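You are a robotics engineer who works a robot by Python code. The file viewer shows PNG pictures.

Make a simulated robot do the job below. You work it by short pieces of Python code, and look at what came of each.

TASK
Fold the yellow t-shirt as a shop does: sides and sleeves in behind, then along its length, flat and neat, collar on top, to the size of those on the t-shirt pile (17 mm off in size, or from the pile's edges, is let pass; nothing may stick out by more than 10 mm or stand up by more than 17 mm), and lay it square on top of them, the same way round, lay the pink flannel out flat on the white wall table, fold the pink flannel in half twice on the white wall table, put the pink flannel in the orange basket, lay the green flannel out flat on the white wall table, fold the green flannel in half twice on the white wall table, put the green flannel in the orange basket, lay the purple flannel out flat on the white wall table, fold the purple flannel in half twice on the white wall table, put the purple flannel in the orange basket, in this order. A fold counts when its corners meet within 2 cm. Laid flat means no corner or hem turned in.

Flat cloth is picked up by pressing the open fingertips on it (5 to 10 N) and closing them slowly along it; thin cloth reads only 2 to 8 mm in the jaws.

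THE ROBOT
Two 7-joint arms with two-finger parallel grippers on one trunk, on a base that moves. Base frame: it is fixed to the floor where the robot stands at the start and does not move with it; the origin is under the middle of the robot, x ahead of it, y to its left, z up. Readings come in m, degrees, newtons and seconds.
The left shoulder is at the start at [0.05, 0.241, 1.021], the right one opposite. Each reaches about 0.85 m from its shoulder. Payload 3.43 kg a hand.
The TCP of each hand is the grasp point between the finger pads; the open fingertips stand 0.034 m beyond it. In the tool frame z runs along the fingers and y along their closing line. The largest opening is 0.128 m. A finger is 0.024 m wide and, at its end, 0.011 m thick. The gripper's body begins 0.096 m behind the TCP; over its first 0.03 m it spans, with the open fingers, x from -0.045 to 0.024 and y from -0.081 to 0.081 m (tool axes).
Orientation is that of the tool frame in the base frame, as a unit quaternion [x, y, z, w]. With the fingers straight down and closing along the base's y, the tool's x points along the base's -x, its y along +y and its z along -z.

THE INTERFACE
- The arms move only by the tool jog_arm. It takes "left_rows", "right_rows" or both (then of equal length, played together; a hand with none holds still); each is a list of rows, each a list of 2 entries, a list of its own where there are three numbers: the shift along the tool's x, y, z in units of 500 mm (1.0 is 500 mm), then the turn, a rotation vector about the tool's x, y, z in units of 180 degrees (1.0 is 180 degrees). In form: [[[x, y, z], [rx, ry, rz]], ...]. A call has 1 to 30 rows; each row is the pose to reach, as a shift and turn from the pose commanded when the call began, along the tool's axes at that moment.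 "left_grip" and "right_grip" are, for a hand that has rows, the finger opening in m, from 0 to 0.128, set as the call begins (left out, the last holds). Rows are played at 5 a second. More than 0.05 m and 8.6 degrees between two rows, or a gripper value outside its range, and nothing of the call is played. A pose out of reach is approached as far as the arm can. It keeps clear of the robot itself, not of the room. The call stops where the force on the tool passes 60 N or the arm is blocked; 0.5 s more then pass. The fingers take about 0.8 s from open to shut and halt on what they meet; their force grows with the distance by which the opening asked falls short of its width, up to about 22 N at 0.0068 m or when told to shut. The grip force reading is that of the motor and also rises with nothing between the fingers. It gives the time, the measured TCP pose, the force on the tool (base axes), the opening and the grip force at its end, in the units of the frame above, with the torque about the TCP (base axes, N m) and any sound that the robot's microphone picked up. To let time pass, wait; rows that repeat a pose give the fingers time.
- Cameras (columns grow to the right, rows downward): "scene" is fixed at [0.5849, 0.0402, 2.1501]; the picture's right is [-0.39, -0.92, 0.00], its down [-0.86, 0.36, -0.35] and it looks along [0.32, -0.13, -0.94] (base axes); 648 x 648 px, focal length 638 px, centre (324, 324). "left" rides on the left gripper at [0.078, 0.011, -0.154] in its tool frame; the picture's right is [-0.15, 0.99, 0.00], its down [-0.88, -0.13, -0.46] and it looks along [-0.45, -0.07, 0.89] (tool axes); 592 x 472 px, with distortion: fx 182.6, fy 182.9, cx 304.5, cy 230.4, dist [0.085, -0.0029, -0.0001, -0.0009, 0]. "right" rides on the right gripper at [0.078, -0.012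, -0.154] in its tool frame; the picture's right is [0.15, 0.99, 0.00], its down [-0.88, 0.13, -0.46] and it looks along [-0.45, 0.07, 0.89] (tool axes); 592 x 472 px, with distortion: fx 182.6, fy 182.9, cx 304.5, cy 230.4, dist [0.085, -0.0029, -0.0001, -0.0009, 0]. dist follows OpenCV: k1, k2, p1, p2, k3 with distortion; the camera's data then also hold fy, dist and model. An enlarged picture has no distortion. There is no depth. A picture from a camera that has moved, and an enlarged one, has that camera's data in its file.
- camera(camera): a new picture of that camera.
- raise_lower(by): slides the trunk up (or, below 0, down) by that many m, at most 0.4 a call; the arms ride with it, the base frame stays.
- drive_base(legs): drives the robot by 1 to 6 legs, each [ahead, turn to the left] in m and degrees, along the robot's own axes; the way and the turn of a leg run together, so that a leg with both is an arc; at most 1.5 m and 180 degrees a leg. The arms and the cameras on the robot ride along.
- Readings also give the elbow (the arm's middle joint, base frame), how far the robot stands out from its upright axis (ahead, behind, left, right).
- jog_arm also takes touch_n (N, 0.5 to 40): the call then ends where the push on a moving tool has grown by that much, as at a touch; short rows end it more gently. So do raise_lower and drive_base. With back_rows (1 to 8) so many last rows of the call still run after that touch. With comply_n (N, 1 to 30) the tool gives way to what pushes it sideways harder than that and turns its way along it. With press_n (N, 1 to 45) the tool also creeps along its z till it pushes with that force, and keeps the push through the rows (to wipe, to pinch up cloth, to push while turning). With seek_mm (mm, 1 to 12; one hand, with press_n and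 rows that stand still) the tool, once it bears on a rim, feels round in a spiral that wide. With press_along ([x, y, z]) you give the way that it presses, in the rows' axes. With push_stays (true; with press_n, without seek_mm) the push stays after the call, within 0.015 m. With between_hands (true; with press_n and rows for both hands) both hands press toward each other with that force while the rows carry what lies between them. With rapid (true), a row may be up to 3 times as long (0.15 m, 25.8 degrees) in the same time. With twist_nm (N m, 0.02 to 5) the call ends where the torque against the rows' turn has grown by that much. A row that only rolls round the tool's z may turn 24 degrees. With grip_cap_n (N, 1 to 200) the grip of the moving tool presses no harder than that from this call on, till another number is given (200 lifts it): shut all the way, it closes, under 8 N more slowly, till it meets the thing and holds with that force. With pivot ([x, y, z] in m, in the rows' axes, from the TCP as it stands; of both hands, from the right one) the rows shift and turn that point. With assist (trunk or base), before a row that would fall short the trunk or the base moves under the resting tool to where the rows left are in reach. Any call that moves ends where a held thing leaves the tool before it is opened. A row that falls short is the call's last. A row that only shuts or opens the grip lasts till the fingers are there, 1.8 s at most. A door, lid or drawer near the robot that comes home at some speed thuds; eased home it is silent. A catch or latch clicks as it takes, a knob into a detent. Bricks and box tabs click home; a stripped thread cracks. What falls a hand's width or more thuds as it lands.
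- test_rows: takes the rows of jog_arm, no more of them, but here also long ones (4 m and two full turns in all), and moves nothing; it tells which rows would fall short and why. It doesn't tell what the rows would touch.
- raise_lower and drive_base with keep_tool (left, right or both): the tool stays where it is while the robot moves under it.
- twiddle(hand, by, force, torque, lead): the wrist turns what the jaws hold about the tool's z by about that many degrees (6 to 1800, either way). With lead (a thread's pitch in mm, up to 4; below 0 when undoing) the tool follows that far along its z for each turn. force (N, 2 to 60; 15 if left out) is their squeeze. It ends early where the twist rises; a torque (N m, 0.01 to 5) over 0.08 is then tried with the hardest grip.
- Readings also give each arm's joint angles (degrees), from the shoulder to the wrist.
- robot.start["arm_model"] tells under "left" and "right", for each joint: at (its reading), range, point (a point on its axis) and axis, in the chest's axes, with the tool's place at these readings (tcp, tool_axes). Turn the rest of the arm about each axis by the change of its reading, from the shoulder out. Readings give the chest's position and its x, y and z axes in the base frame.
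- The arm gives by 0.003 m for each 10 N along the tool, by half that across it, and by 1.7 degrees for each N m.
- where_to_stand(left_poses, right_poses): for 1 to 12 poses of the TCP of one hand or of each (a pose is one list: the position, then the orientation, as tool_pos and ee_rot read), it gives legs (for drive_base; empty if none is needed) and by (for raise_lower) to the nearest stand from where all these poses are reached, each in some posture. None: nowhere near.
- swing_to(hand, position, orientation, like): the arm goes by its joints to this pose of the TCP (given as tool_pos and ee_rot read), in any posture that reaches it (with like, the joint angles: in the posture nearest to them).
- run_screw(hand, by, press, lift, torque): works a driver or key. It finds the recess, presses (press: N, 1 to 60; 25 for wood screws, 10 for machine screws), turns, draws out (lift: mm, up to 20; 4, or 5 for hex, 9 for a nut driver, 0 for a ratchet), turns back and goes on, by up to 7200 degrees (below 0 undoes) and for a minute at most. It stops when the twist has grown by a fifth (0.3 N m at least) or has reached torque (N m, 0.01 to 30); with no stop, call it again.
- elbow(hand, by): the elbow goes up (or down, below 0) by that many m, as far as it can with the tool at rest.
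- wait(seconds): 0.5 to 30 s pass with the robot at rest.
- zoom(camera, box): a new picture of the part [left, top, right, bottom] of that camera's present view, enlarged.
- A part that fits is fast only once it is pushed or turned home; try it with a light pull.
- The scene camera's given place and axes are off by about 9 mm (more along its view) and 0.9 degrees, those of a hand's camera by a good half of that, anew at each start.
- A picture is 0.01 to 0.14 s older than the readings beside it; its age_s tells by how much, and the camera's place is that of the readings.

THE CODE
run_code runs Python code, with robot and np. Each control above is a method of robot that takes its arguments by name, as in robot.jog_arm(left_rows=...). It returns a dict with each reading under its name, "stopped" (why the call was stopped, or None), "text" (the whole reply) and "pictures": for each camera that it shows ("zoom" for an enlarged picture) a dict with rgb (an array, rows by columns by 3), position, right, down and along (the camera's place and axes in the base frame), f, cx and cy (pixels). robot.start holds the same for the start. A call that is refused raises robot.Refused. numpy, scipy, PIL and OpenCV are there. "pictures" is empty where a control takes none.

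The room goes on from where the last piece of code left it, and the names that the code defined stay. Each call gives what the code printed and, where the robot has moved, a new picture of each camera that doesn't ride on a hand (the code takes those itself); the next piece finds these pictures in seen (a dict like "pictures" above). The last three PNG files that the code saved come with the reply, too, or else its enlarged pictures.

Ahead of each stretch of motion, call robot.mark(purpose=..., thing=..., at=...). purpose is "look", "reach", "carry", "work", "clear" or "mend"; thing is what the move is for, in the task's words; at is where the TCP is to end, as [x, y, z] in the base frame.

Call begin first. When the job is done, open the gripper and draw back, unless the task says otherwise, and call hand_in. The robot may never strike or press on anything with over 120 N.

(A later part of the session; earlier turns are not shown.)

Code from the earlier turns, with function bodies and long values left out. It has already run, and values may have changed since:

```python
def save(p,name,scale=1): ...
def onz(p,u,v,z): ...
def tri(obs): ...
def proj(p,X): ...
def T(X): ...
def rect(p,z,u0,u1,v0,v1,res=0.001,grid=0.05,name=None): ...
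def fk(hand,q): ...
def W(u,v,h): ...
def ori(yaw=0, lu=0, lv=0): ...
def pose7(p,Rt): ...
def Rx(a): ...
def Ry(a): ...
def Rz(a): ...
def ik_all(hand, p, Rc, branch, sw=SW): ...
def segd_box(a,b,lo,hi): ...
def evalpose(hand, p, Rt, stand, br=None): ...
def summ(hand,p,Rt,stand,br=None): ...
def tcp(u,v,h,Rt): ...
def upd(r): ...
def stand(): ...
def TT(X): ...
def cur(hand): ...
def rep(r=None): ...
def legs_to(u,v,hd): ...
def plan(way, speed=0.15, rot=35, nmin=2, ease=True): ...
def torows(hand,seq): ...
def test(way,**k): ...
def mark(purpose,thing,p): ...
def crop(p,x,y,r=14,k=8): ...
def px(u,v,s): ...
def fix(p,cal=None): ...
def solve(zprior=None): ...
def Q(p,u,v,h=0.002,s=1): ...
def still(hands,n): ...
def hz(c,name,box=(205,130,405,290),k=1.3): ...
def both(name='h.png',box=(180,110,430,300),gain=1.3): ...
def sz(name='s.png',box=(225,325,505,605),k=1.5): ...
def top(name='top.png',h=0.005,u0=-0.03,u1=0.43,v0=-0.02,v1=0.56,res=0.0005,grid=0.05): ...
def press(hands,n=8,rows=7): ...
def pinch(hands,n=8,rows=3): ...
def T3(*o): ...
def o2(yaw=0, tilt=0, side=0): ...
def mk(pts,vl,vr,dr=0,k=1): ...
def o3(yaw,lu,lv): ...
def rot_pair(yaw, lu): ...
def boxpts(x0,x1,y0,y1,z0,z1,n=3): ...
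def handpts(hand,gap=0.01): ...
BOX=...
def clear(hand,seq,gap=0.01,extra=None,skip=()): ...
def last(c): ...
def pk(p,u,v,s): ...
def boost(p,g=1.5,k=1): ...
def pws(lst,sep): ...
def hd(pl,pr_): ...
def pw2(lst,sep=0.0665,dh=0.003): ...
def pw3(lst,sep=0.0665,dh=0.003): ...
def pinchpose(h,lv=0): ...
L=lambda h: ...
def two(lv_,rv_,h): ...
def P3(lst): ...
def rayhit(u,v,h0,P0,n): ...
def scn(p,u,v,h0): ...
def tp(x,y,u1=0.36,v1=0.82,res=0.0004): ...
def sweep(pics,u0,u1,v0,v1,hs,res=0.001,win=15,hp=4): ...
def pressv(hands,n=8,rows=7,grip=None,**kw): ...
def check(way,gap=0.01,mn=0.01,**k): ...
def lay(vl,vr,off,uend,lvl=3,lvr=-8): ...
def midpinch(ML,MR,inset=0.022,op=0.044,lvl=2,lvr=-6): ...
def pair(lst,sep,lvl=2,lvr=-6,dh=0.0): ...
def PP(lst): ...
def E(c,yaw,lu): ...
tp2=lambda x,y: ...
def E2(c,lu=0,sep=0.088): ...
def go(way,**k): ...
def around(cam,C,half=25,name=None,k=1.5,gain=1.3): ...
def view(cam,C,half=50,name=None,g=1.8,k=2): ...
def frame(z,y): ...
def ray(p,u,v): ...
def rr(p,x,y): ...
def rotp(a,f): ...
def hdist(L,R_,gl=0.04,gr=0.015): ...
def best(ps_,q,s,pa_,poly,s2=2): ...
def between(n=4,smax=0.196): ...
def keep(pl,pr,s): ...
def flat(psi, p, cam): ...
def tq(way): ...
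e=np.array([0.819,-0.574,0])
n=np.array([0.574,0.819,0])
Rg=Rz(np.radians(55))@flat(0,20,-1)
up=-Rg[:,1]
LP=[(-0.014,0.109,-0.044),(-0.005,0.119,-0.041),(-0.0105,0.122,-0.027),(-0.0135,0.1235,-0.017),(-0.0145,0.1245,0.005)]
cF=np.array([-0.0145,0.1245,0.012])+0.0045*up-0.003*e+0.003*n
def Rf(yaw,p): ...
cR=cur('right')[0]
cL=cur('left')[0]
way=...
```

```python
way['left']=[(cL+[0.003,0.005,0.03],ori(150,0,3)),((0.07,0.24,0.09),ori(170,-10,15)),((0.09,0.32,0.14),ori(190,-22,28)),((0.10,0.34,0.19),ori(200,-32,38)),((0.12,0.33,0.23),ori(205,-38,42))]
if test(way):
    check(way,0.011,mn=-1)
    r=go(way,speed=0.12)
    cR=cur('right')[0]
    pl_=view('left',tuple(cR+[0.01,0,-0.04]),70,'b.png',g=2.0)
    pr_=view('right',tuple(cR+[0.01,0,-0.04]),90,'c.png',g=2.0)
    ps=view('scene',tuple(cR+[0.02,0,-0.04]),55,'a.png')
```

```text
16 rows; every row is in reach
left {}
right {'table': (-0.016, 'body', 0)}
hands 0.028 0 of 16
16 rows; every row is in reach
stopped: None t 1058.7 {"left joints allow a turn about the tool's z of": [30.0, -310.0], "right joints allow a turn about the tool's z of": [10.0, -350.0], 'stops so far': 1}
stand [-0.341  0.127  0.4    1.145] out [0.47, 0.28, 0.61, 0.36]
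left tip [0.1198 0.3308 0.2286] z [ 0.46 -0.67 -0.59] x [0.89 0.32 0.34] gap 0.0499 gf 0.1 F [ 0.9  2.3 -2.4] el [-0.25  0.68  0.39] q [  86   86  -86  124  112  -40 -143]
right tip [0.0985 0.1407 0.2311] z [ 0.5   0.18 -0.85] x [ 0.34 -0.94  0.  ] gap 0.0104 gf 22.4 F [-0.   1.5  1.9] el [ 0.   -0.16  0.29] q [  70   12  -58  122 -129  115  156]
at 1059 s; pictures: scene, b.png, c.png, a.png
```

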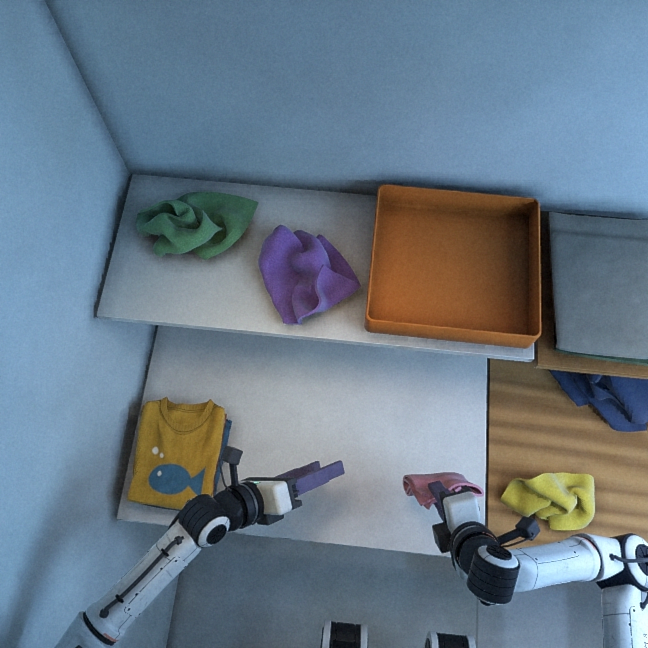

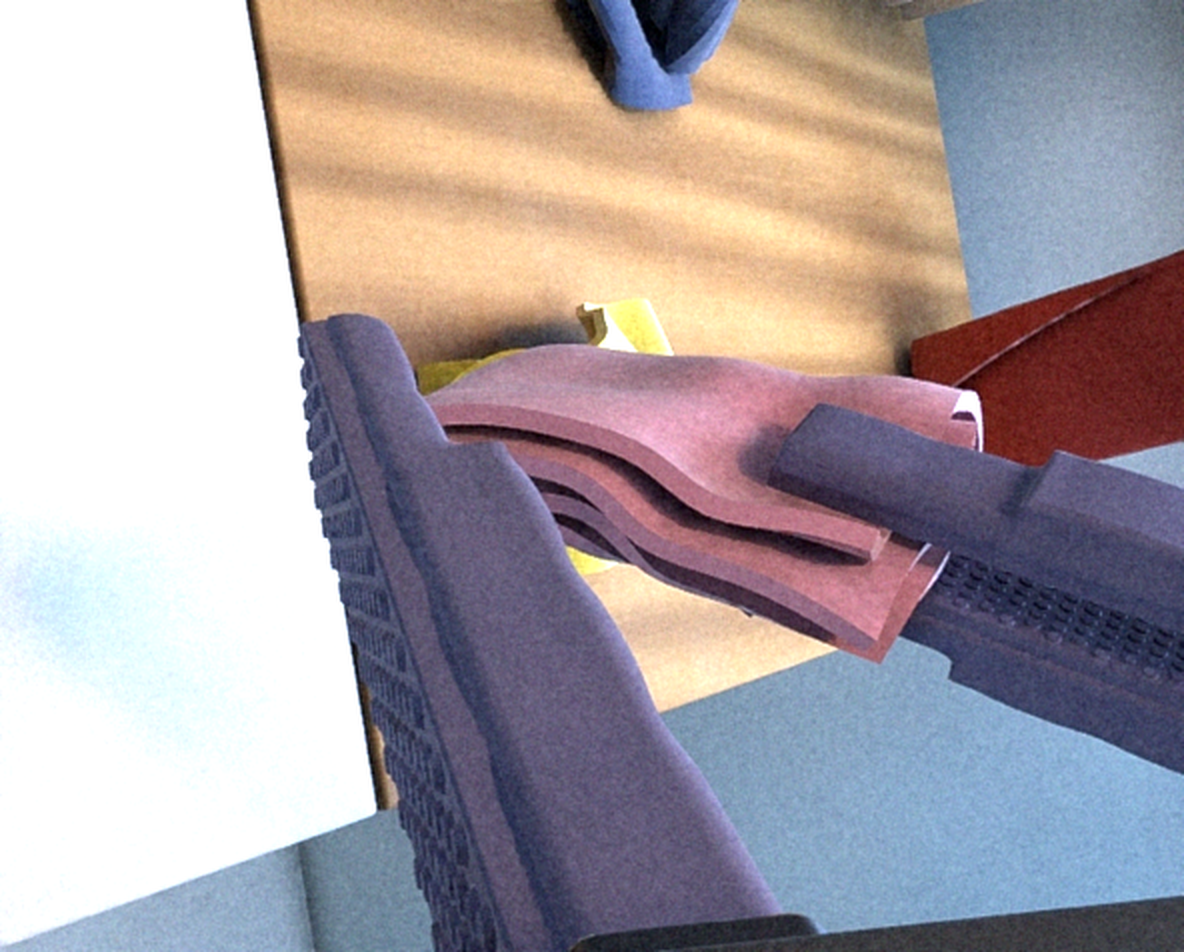

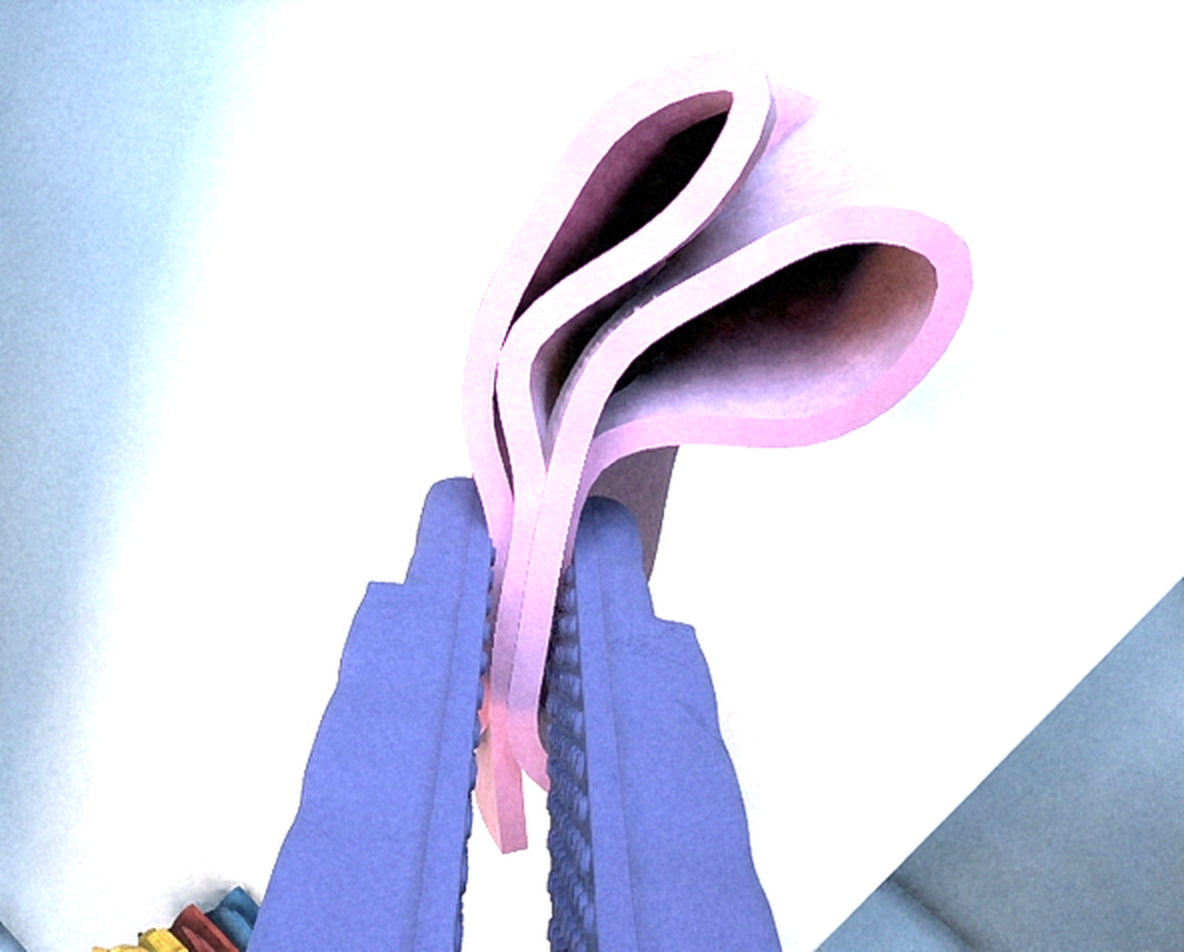

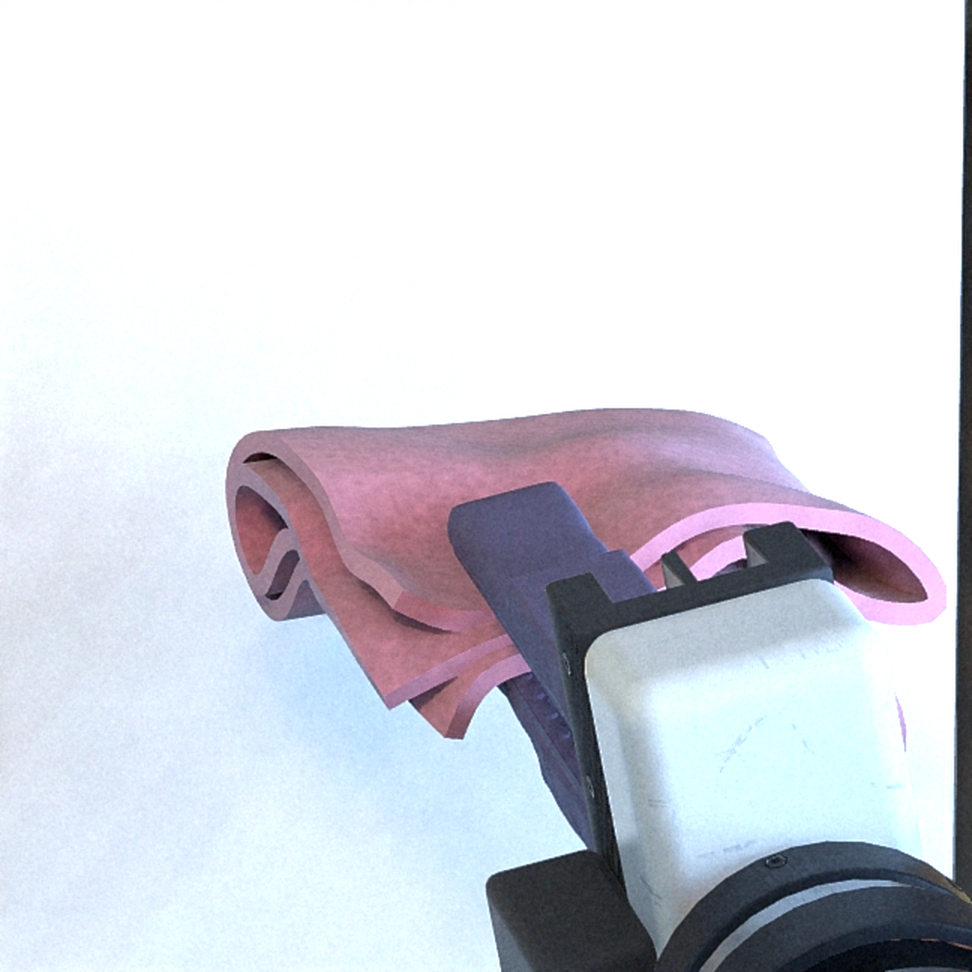

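```python
off=np.array([0.175,0,0.08])
RL1=ori(195,-45,28)
tgt=[((0.30,0.12,0.53),Rf(15,52)),((0.45,0.09,0.54),Rf(5,55)),((0.55,0.07,0.49),Rf(0,58)),((0.52,0.08,0.44),Rf(0,58)),((0.48,0.115,0.385),Rf(0,58)),((0.46,0.115,0.42),Rf(0,58))]
L_=[((0.29,0.36,0.50),RL1)]*6
w={'right':[(np.array(p)-off,R_) for p,R_ in tgt],'left':[(np.array(p)-off,R_) for p,R_ in L_]}
print(tq(w))
for k in range(1,7): print(k,tq({h:w[h][:k] for h in w}))
print(BOX)
print(clear('right',[(np.array(p),R_) for p,R_ in tgt],0.03))
```

```text
ok
1 ok
2 ok
3 ok
4 ok
5 ok
6 ok
{'shelf': ([0.318, -0.8, 0.335], [0.63, 0.78, 0.362]), 'basket': ([0.335, -0.0, 0.36], [0.61, 0.3, 0.44]), 'wall': ([-1, 0.775, -1], [1, 1, 2]), 'back': ([0.608, -1, -1], [1, 1, 2]), 'pile': ([0.025, 0.56, 0], [0.262, 0.752, 0.076])}
{'shelf': (0.009, 'fing', 4), 'basket': (0.0, 'fing', 3), 'back': (0.036, 'fing', 2)}
at 1059 s; pictures: scene
```

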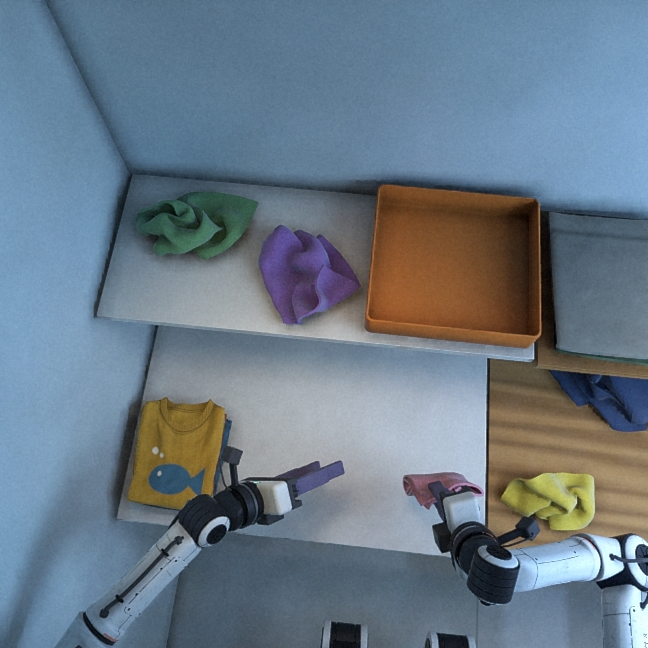

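```python
mark('carry','pink flannel',(0.30,0.12,0.57))
way={'right':[((0.125,0.125,0.36),Rf(17,55)),((0.135,0.115,0.49),Rf(14,52))],'left':[((0.13,0.35,0.35),ori(200,-42,34)),((0.135,0.36,0.44),RL1)]}
if check(way,0.011):
    r=go(way,speed=0.15,quiet=True)
    r=upd(robot.raise_lower(by=0.08));print(r['stopped'])
    r=upd(robot.drive_base(legs=[[0.175,0]]));rep(r)
    cR=cur('right')[0]
    pl_=view('left',tuple(cR+[0.01,0,-0.05]),60,'b.png',g=2.0)
    ps=view('scene',tuple(cR+[0.02,0,-0.04]),70,'a.png')
```

```text
right {}
left {}
hands 0.162 0 of 11
11 rows; every row is in reach
None
stopped: None t 1066.0 {'stops so far': 1}
stand [-0.17   0.132  0.4    1.224] out [0.49, 0.28, 0.6, 0.39]
left tip [0.3061 0.3626 0.5206] z [ 0.62 -0.48 -0.62] x [0.77 0.23 0.6 ] gap 0.0499 gf 0.1 F [ 1.2  3.1 -0.3] el [-0.03  0.67  0.51] q [ 111   74  -68  115  107  -74 -128]
right tip [0.3061 0.1169 0.57  ] z [ 0.6   0.15 -0.79] x [ 0.24 -0.97 -0.  ] gap 0.0103 gf 22.2 F [-0.4  1.5  2. ] el [ 0.12 -0.19  0.65] q [126  19 -72  93 -88 100 153]
at 1067 s; pictures: scene, b.png, a.png
```

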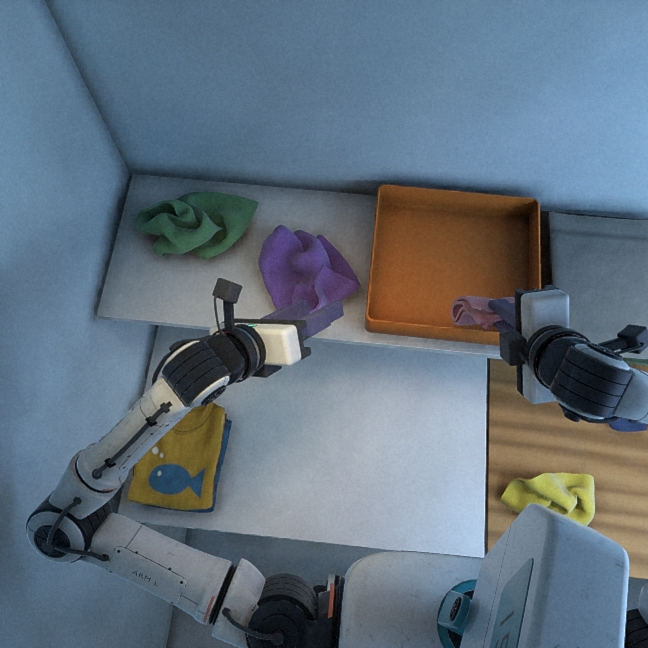

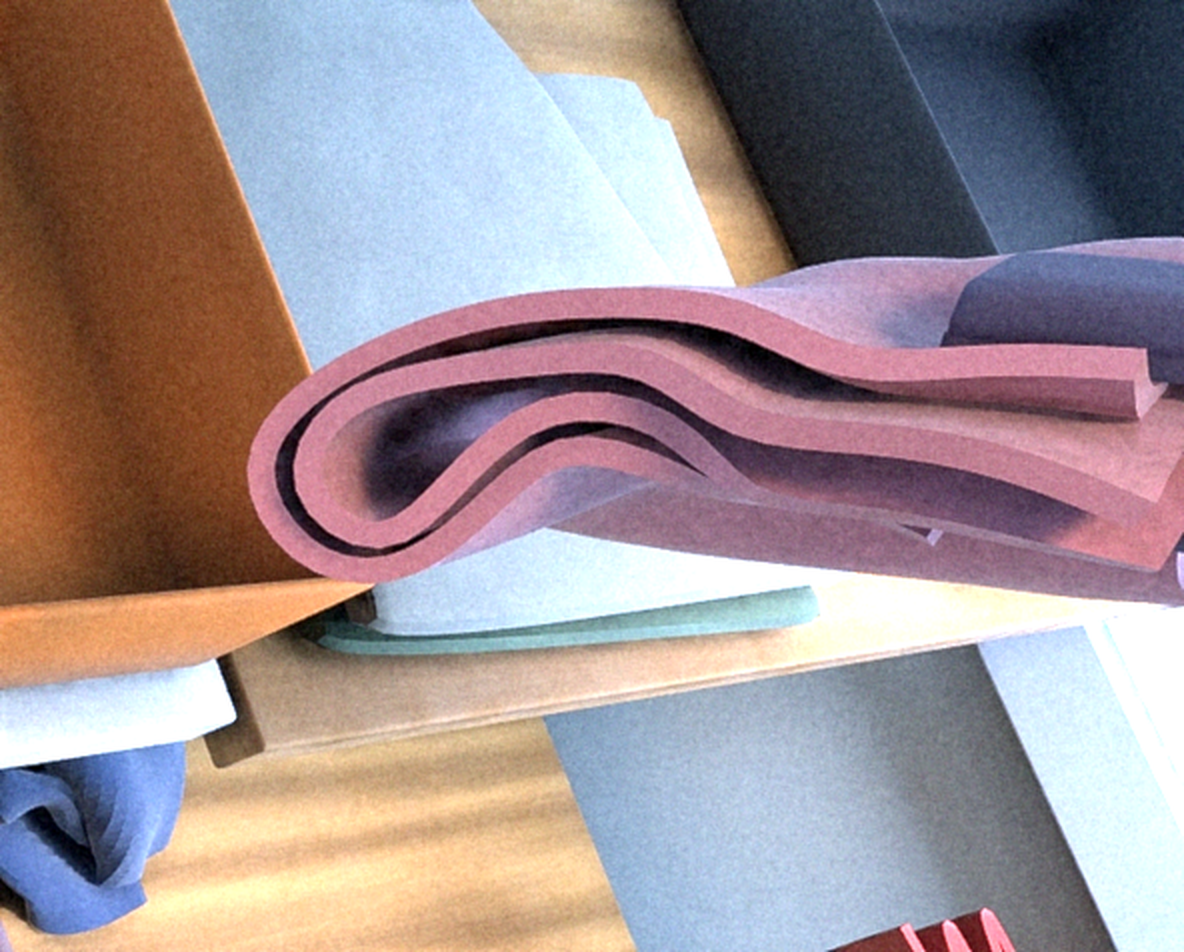

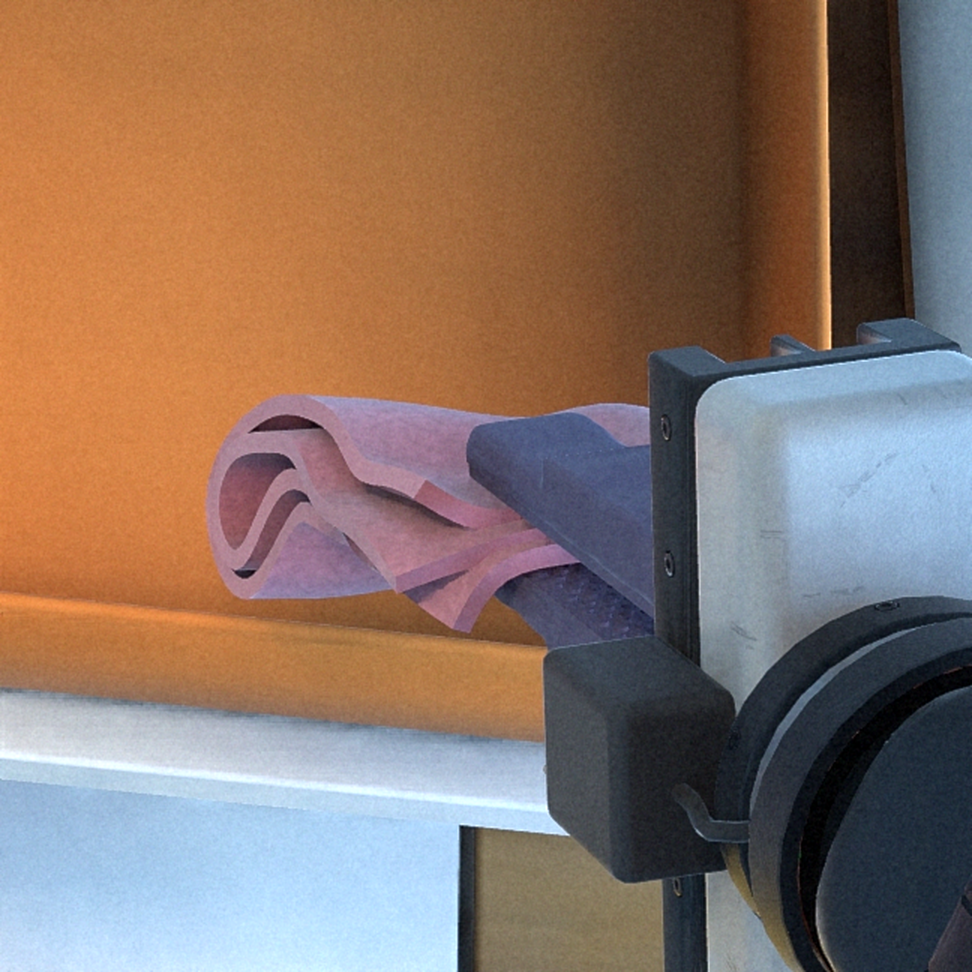

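```python
RL2=Rz(np.radians(-45))@ori(180,-68,0)
way={'right':[((0.42,0.10,0.555),Rf(6,55)),((0.52,0.085,0.52),Rf(0,58))],'left':[((0.33,0.33,0.50),ori(195,-52,30)),((0.35,0.30,0.48),ori(200,-62,32))]}
if check(way,0.02,skip=('basket',)):
    r=go(way,speed=0.12)
    cR=cur('right')[0]
    pl_=view('left',tuple(cR+[0.0,-0.01,-0.05]),50,'b.png',g=2.2)
    pr_=view('right',tuple(cR+[0.0,-0.02,-0.05]),110,'c.png',g=2.0)
    ps=view('scene',tuple(cR+[0.0,0,-0.04]),70,'a.png')
```

```text
right {}
left {}
hands 0.18 9 of 10
10 rows; every row is in reach
stopped: None t 1070.4 {"left joints allow a turn about the tool's z of": [50.0, -290.0], "right joints allow a turn about the tool's z of": [50.0, -290.0], 'stops so far': 1}
stand [-0.169  0.132  0.4    1.224] out [0.7, 0.28, 0.6, 0.3]
left tip [0.3506 0.2998 0.4794] z [ 0.75 -0.53 -0.4 ] x [0.6  0.29 0.74] gap 0.0499 gf 0.0 F [ 0.4  2.7 -1.1] el [-0.03  0.67  0.49] q [  98   75  -73  128   81  -46 -116]
right tip [0.5205 0.0851 0.5201] z [ 0.53  0.   -0.85] x [ 0. -1. -0.] gap 0.0103 gf 22.1 F [-1.5  3.4  0.5] el [ 0.15 -0.07  0.61] q [118  -4 -83  29 -99  90 124]
at 1071 s; pictures: scene, b.png, c.png, a.png
```

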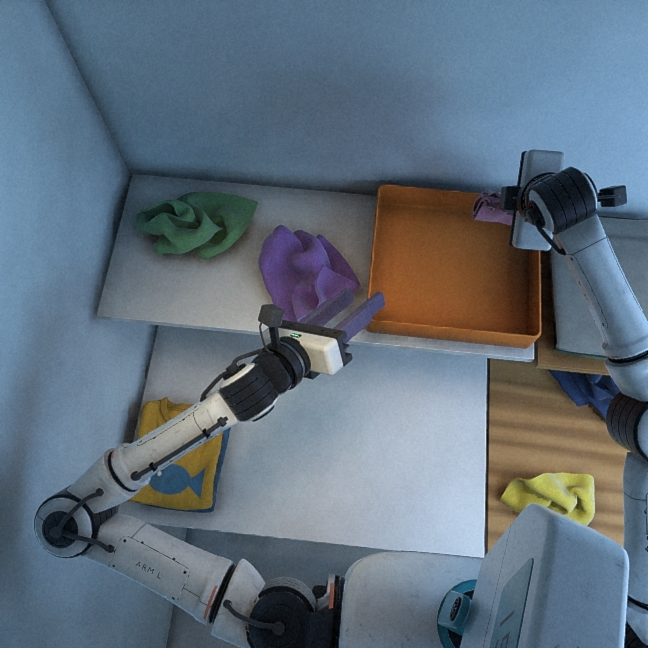

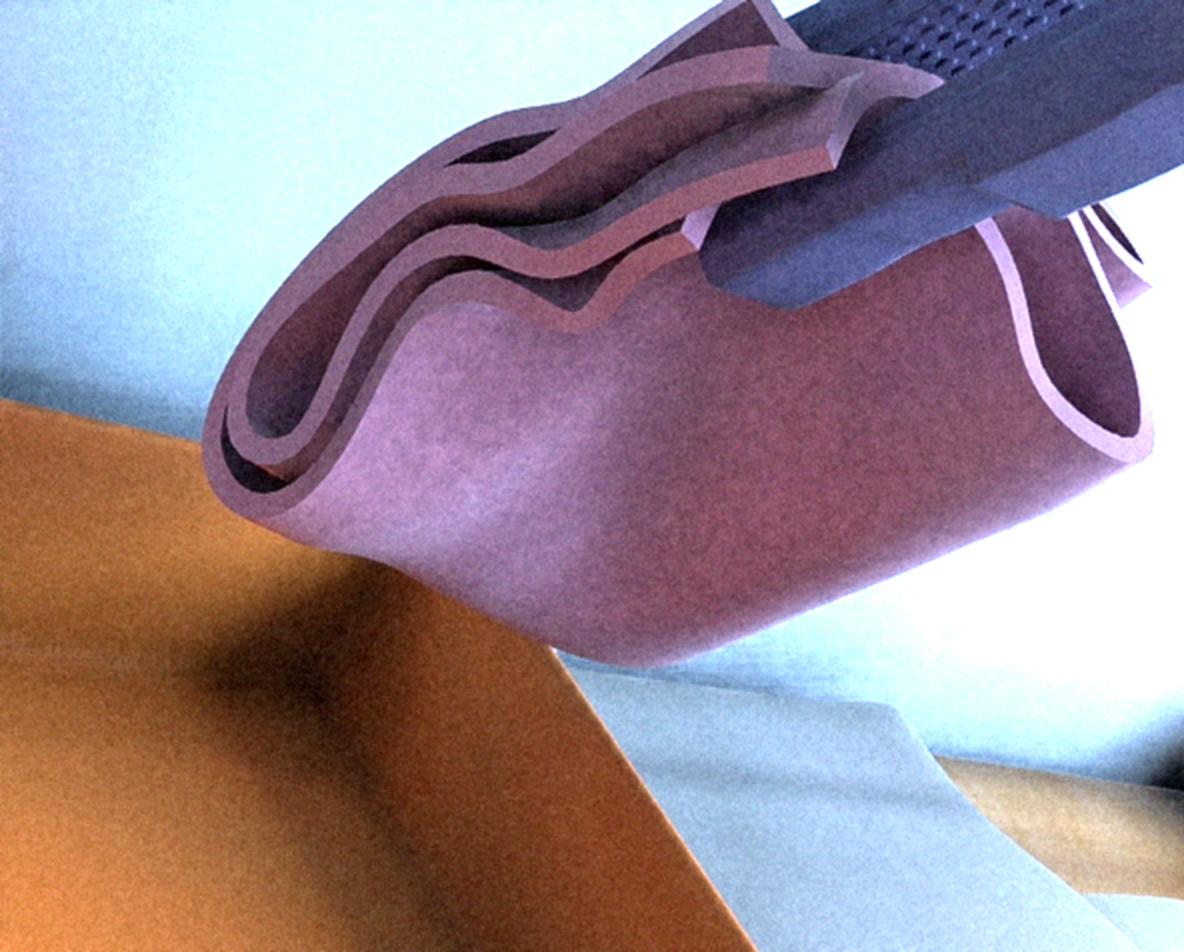

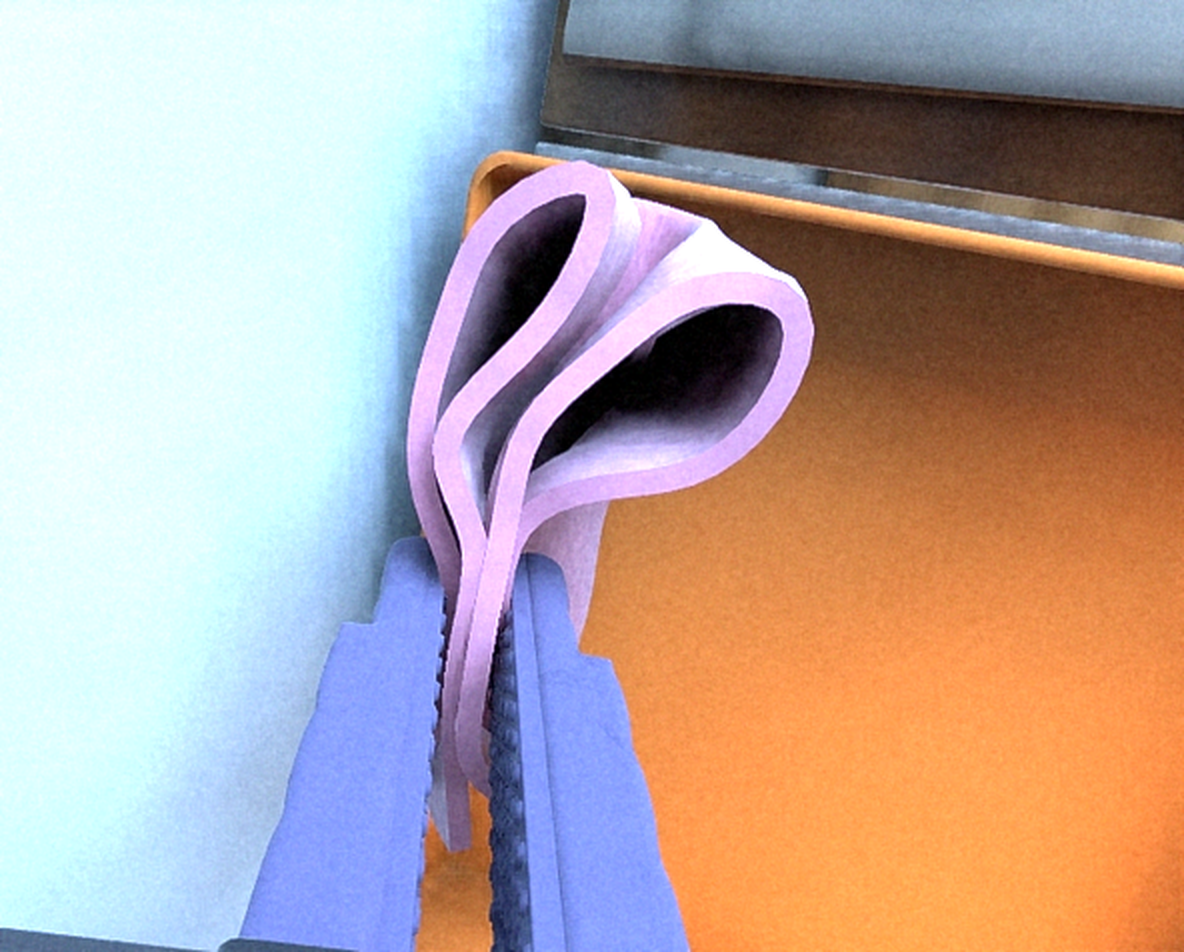

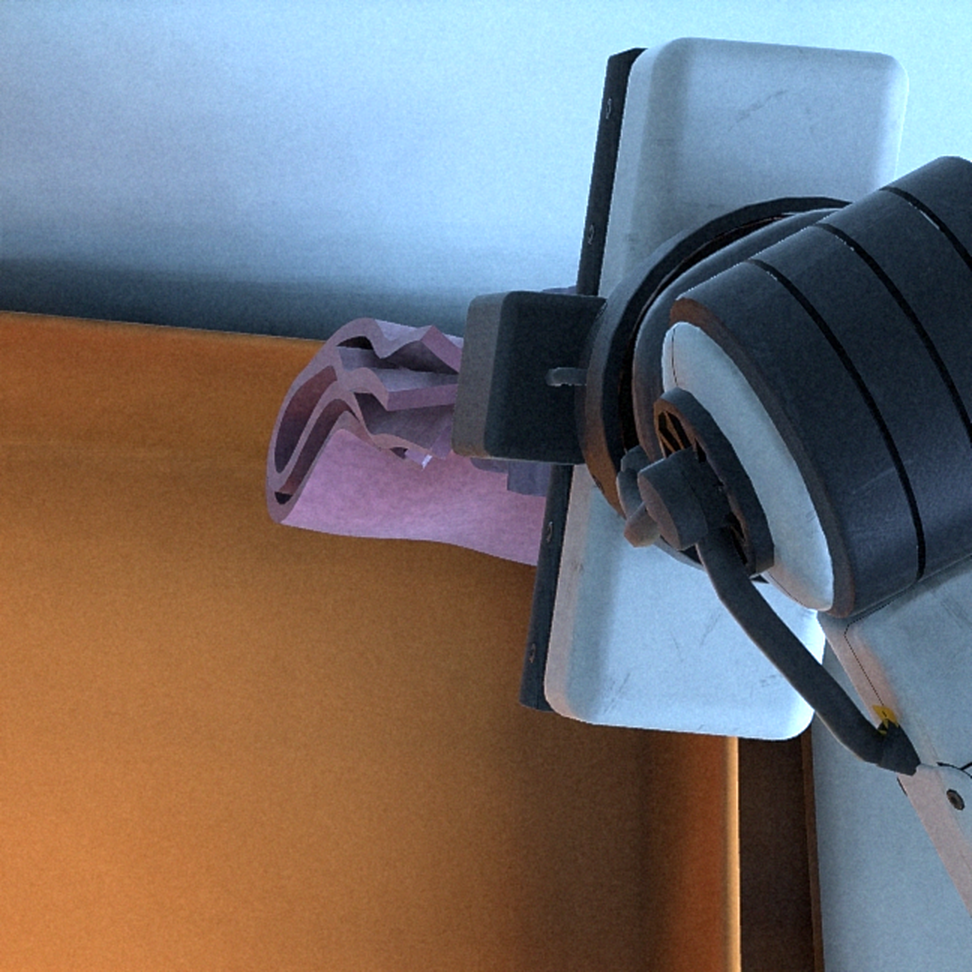

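```python
print('fold2 left',T3(pk(pl_,240,505,2),pk(ps,276,515,1.5)))
print('fold2 right',T3(pk(pl_,640,660,2),pk(pr_,707,225,2)))
print('lower loop',T3(pk(pl_,1140,435,2),pk(pr_,790,295,2)))
print('upper loop',T3(pk(pl_,1143,285,2),pk(pr_,585,170,2)))
print('L1',T3(pk(pl_,690,240,2),pk(ps,425,462,1.5)),'L2',T3(pk(pl_,832,160,2),pk(ps,445,455,1.5)),'L3',T3(pk(pl_,770,62,2),pk(ps,388,398,1.5)))
for p in(40,45,50):
    print(p,[tq({'right':[((u,0.085,0.49),Rf(0,p))]}) [:20] for u in(0.55,0.565,0.58)])
```

```text
fold2 left (array([0.5359, 0.1292, 0.44  ]), [0.0028, 0.0028])
fold2 right (array([0.5279, 0.0143, 0.428 ]), [0.0027, 0.0027])
lower loop (array([0.4765, 0.0189, 0.5208]), [0.002, 0.002])
upper loop (array([0.5062, 0.0061, 0.5328]), [0.0, 0.0])
L1 (array([0.5049, 0.1106, 0.5167]), [0.0016, 0.0016]) L2 (array([0.4931, 0.1108, 0.5376]), [0.0008, 0.0008]) L3 (array([0.5021, 0.1247, 0.5435]), [0.0002, 0.0002])
40 ['ok', 'ok', 'ok']
45 ['ok', 'ok', 'ok']
50 ['ok', 'ok', 'ok']
at 1071 s; pictures: scene
```

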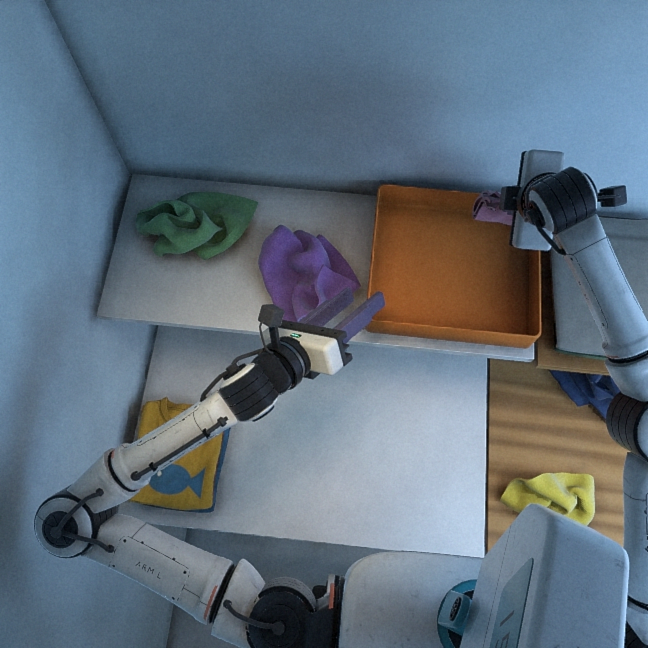

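```python
mark('carry','pink flannel',(0.50,0.108,0.418))
R50=Rf(0,50)
way={'right':[((0.555,0.10,0.485),R50),((0.562,0.10,0.452),R50),((0.55,0.101,0.443),R50),((0.525,0.104,0.436),R50),((0.502,0.109,0.42),R50)]}
if check(way,0.011,skip=('basket',)):
    r=go(way,speed=[0.08,0.06,0.05,0.06,0.06])
    cR=cur('right')[0]
    pl_=view('left',(0.52,0.09,0.39),50,'b.png',g=2.2)
    pr_=view('right',(0.52,0.08,0.39),110,'c.png',g=2.0)
    ps=view('scene',(0.52,0.09,0.38),70,'a.png')
```

```text
right {'shelf': (0.047, 'fing', 7), 'back': (0.034, 'fing', 3)}
hands 0.127 7 of 8
8 rows; every row is in reach
stopped: None t 1074.6 {"right joints allow a turn about the tool's z of": [20.0, -320.0], 'stops so far': 1}
stand [-0.169  0.132  0.4    1.224] out [0.68, 0.28, 0.6, 0.34]
left tip [0.3506 0.2999 0.4795] z [ 0.75 -0.53 -0.4 ] x [0.6  0.29 0.74] gap 0.0499 gf 0.1 F [-0.4  2.3 -2.2] el [-0.03  0.67  0.49] q [  98   75  -73  128   82  -46 -117]
right tip [0.5017 0.1084 0.4197] z [ 0.64 -0.   -0.77] x [-0. -1.  0.] gap 0.0103 gf 22.0 F [0.9 1.9 1.7] el [ 0.18 -0.14  0.57] q [ 109   10  -89   70 -109   81  152]
at 1075 s; pictures: scene, b.png, c.png, a.png
```

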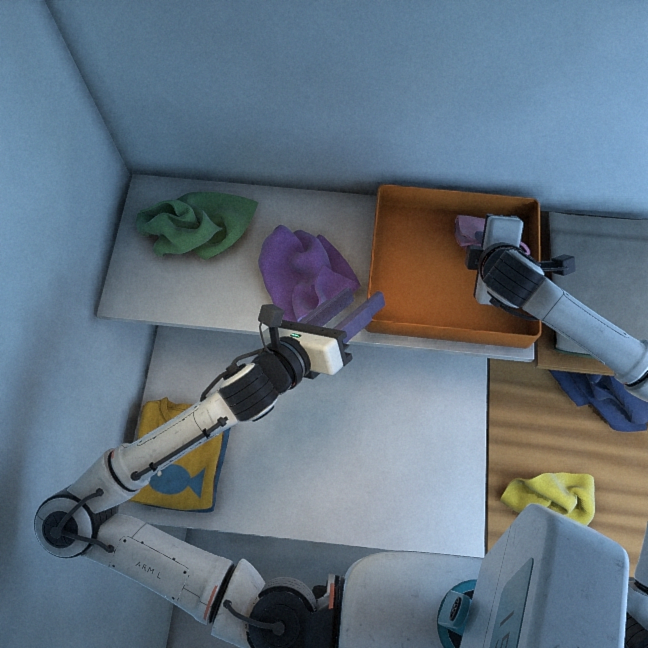

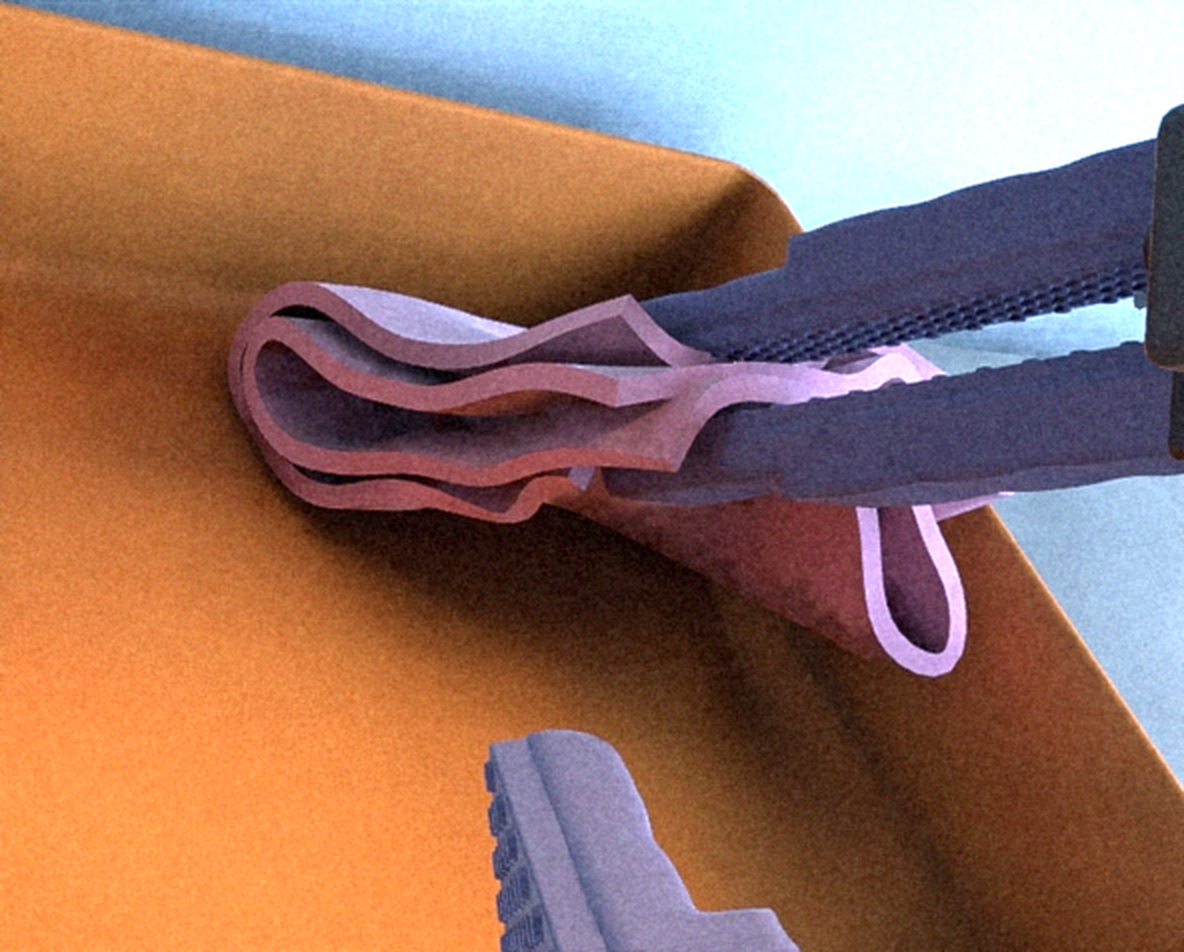

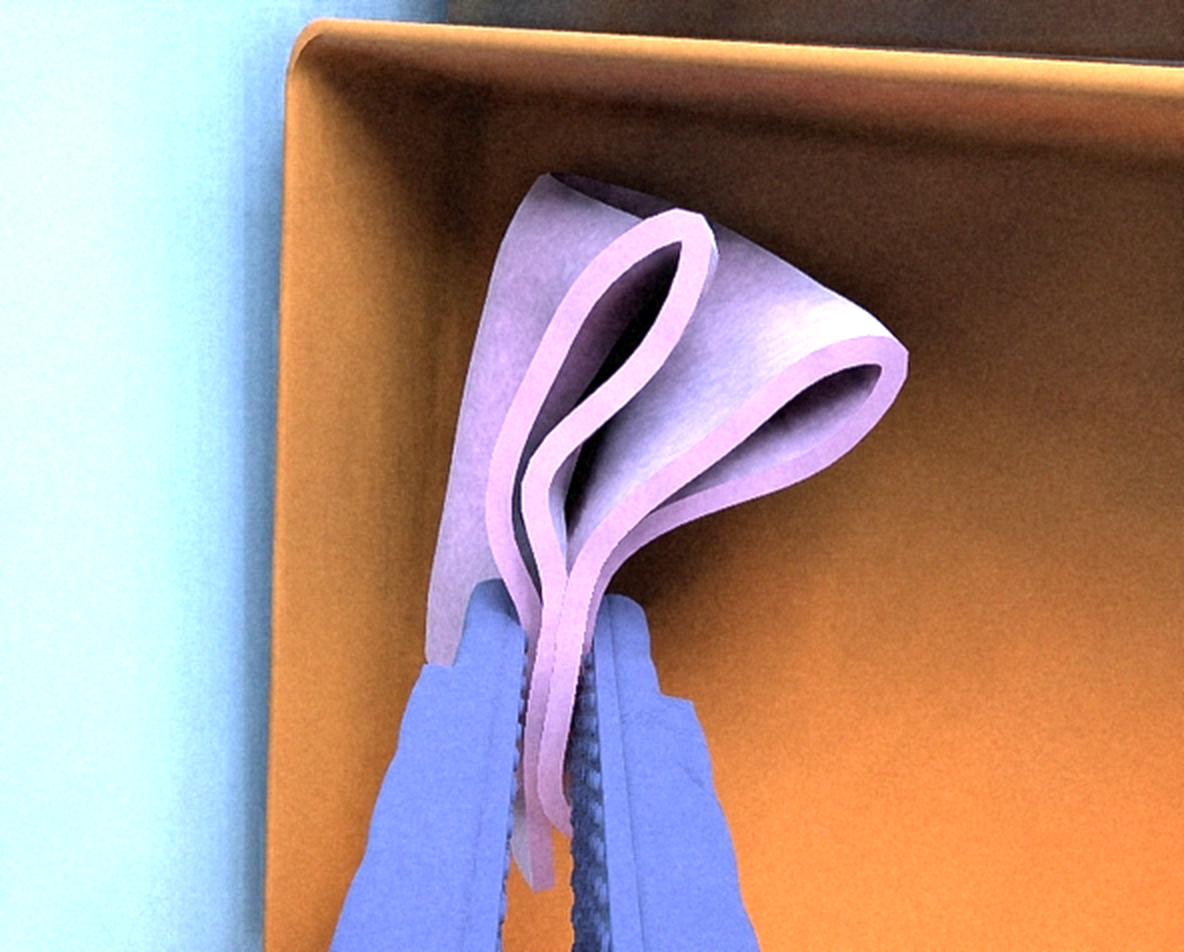

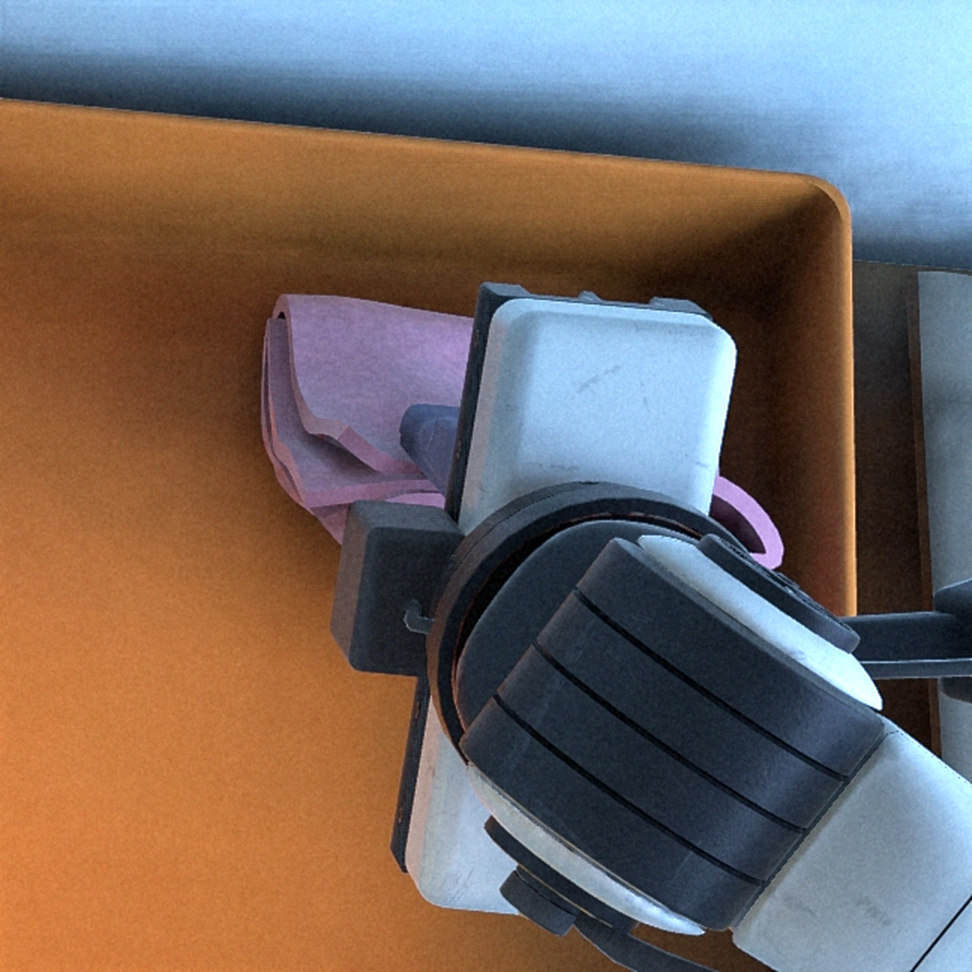

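```python
mark('carry','pink flannel',(0.478,0.121,0.386))
way={'right':[((0.489,0.111,0.404),R50),((0.482,0.117,0.393),R50),((0.478,0.121,0.385),R50)]}
if check(way,0.011,skip=('basket',),mn=0.005):
    r=go(way,speed=0.04)
    pl_=view('left',(0.50,0.09,0.38),50,'b.png',g=2.2)
    pr_=view('right',(0.51,0.08,0.38),110,'c.png',g=2.0)
    ps=view('scene',(0.52,0.09,0.38),70,'a.png')
```

```text
right {'shelf': (0.012, 'fing', 3)}
hands 0.117 3 of 4
4 rows; every row is in reach
stopped: None t 1077.4 {"right joints allow a turn about the tool's z of": [10.0, -330.0], 'stops so far': 1}
stand [-0.169  0.132  0.4    1.224] out [0.66, 0.28, 0.6, 0.34]
left tip [0.3506 0.2998 0.4795] z [ 0.75 -0.53 -0.4 ] x [0.6  0.29 0.74] gap 0.0499 gf 0.0 F [-0.4  3.7 -1.7] el [-0.03  0.67  0.49] q [  98   75  -73  128   82  -46 -117]
right tip [0.4773 0.1214 0.3848] z [ 0.64 -0.   -0.77] x [-0. -1.  0.] gap 0.0103 gf 21.8 F [-0.3  0.4  1.5] el [ 0.18 -0.15  0.56] q [ 107   11  -90   79 -112   81  160]
at 1078 s; pictures: scene, b.png, c.png, a.png
```

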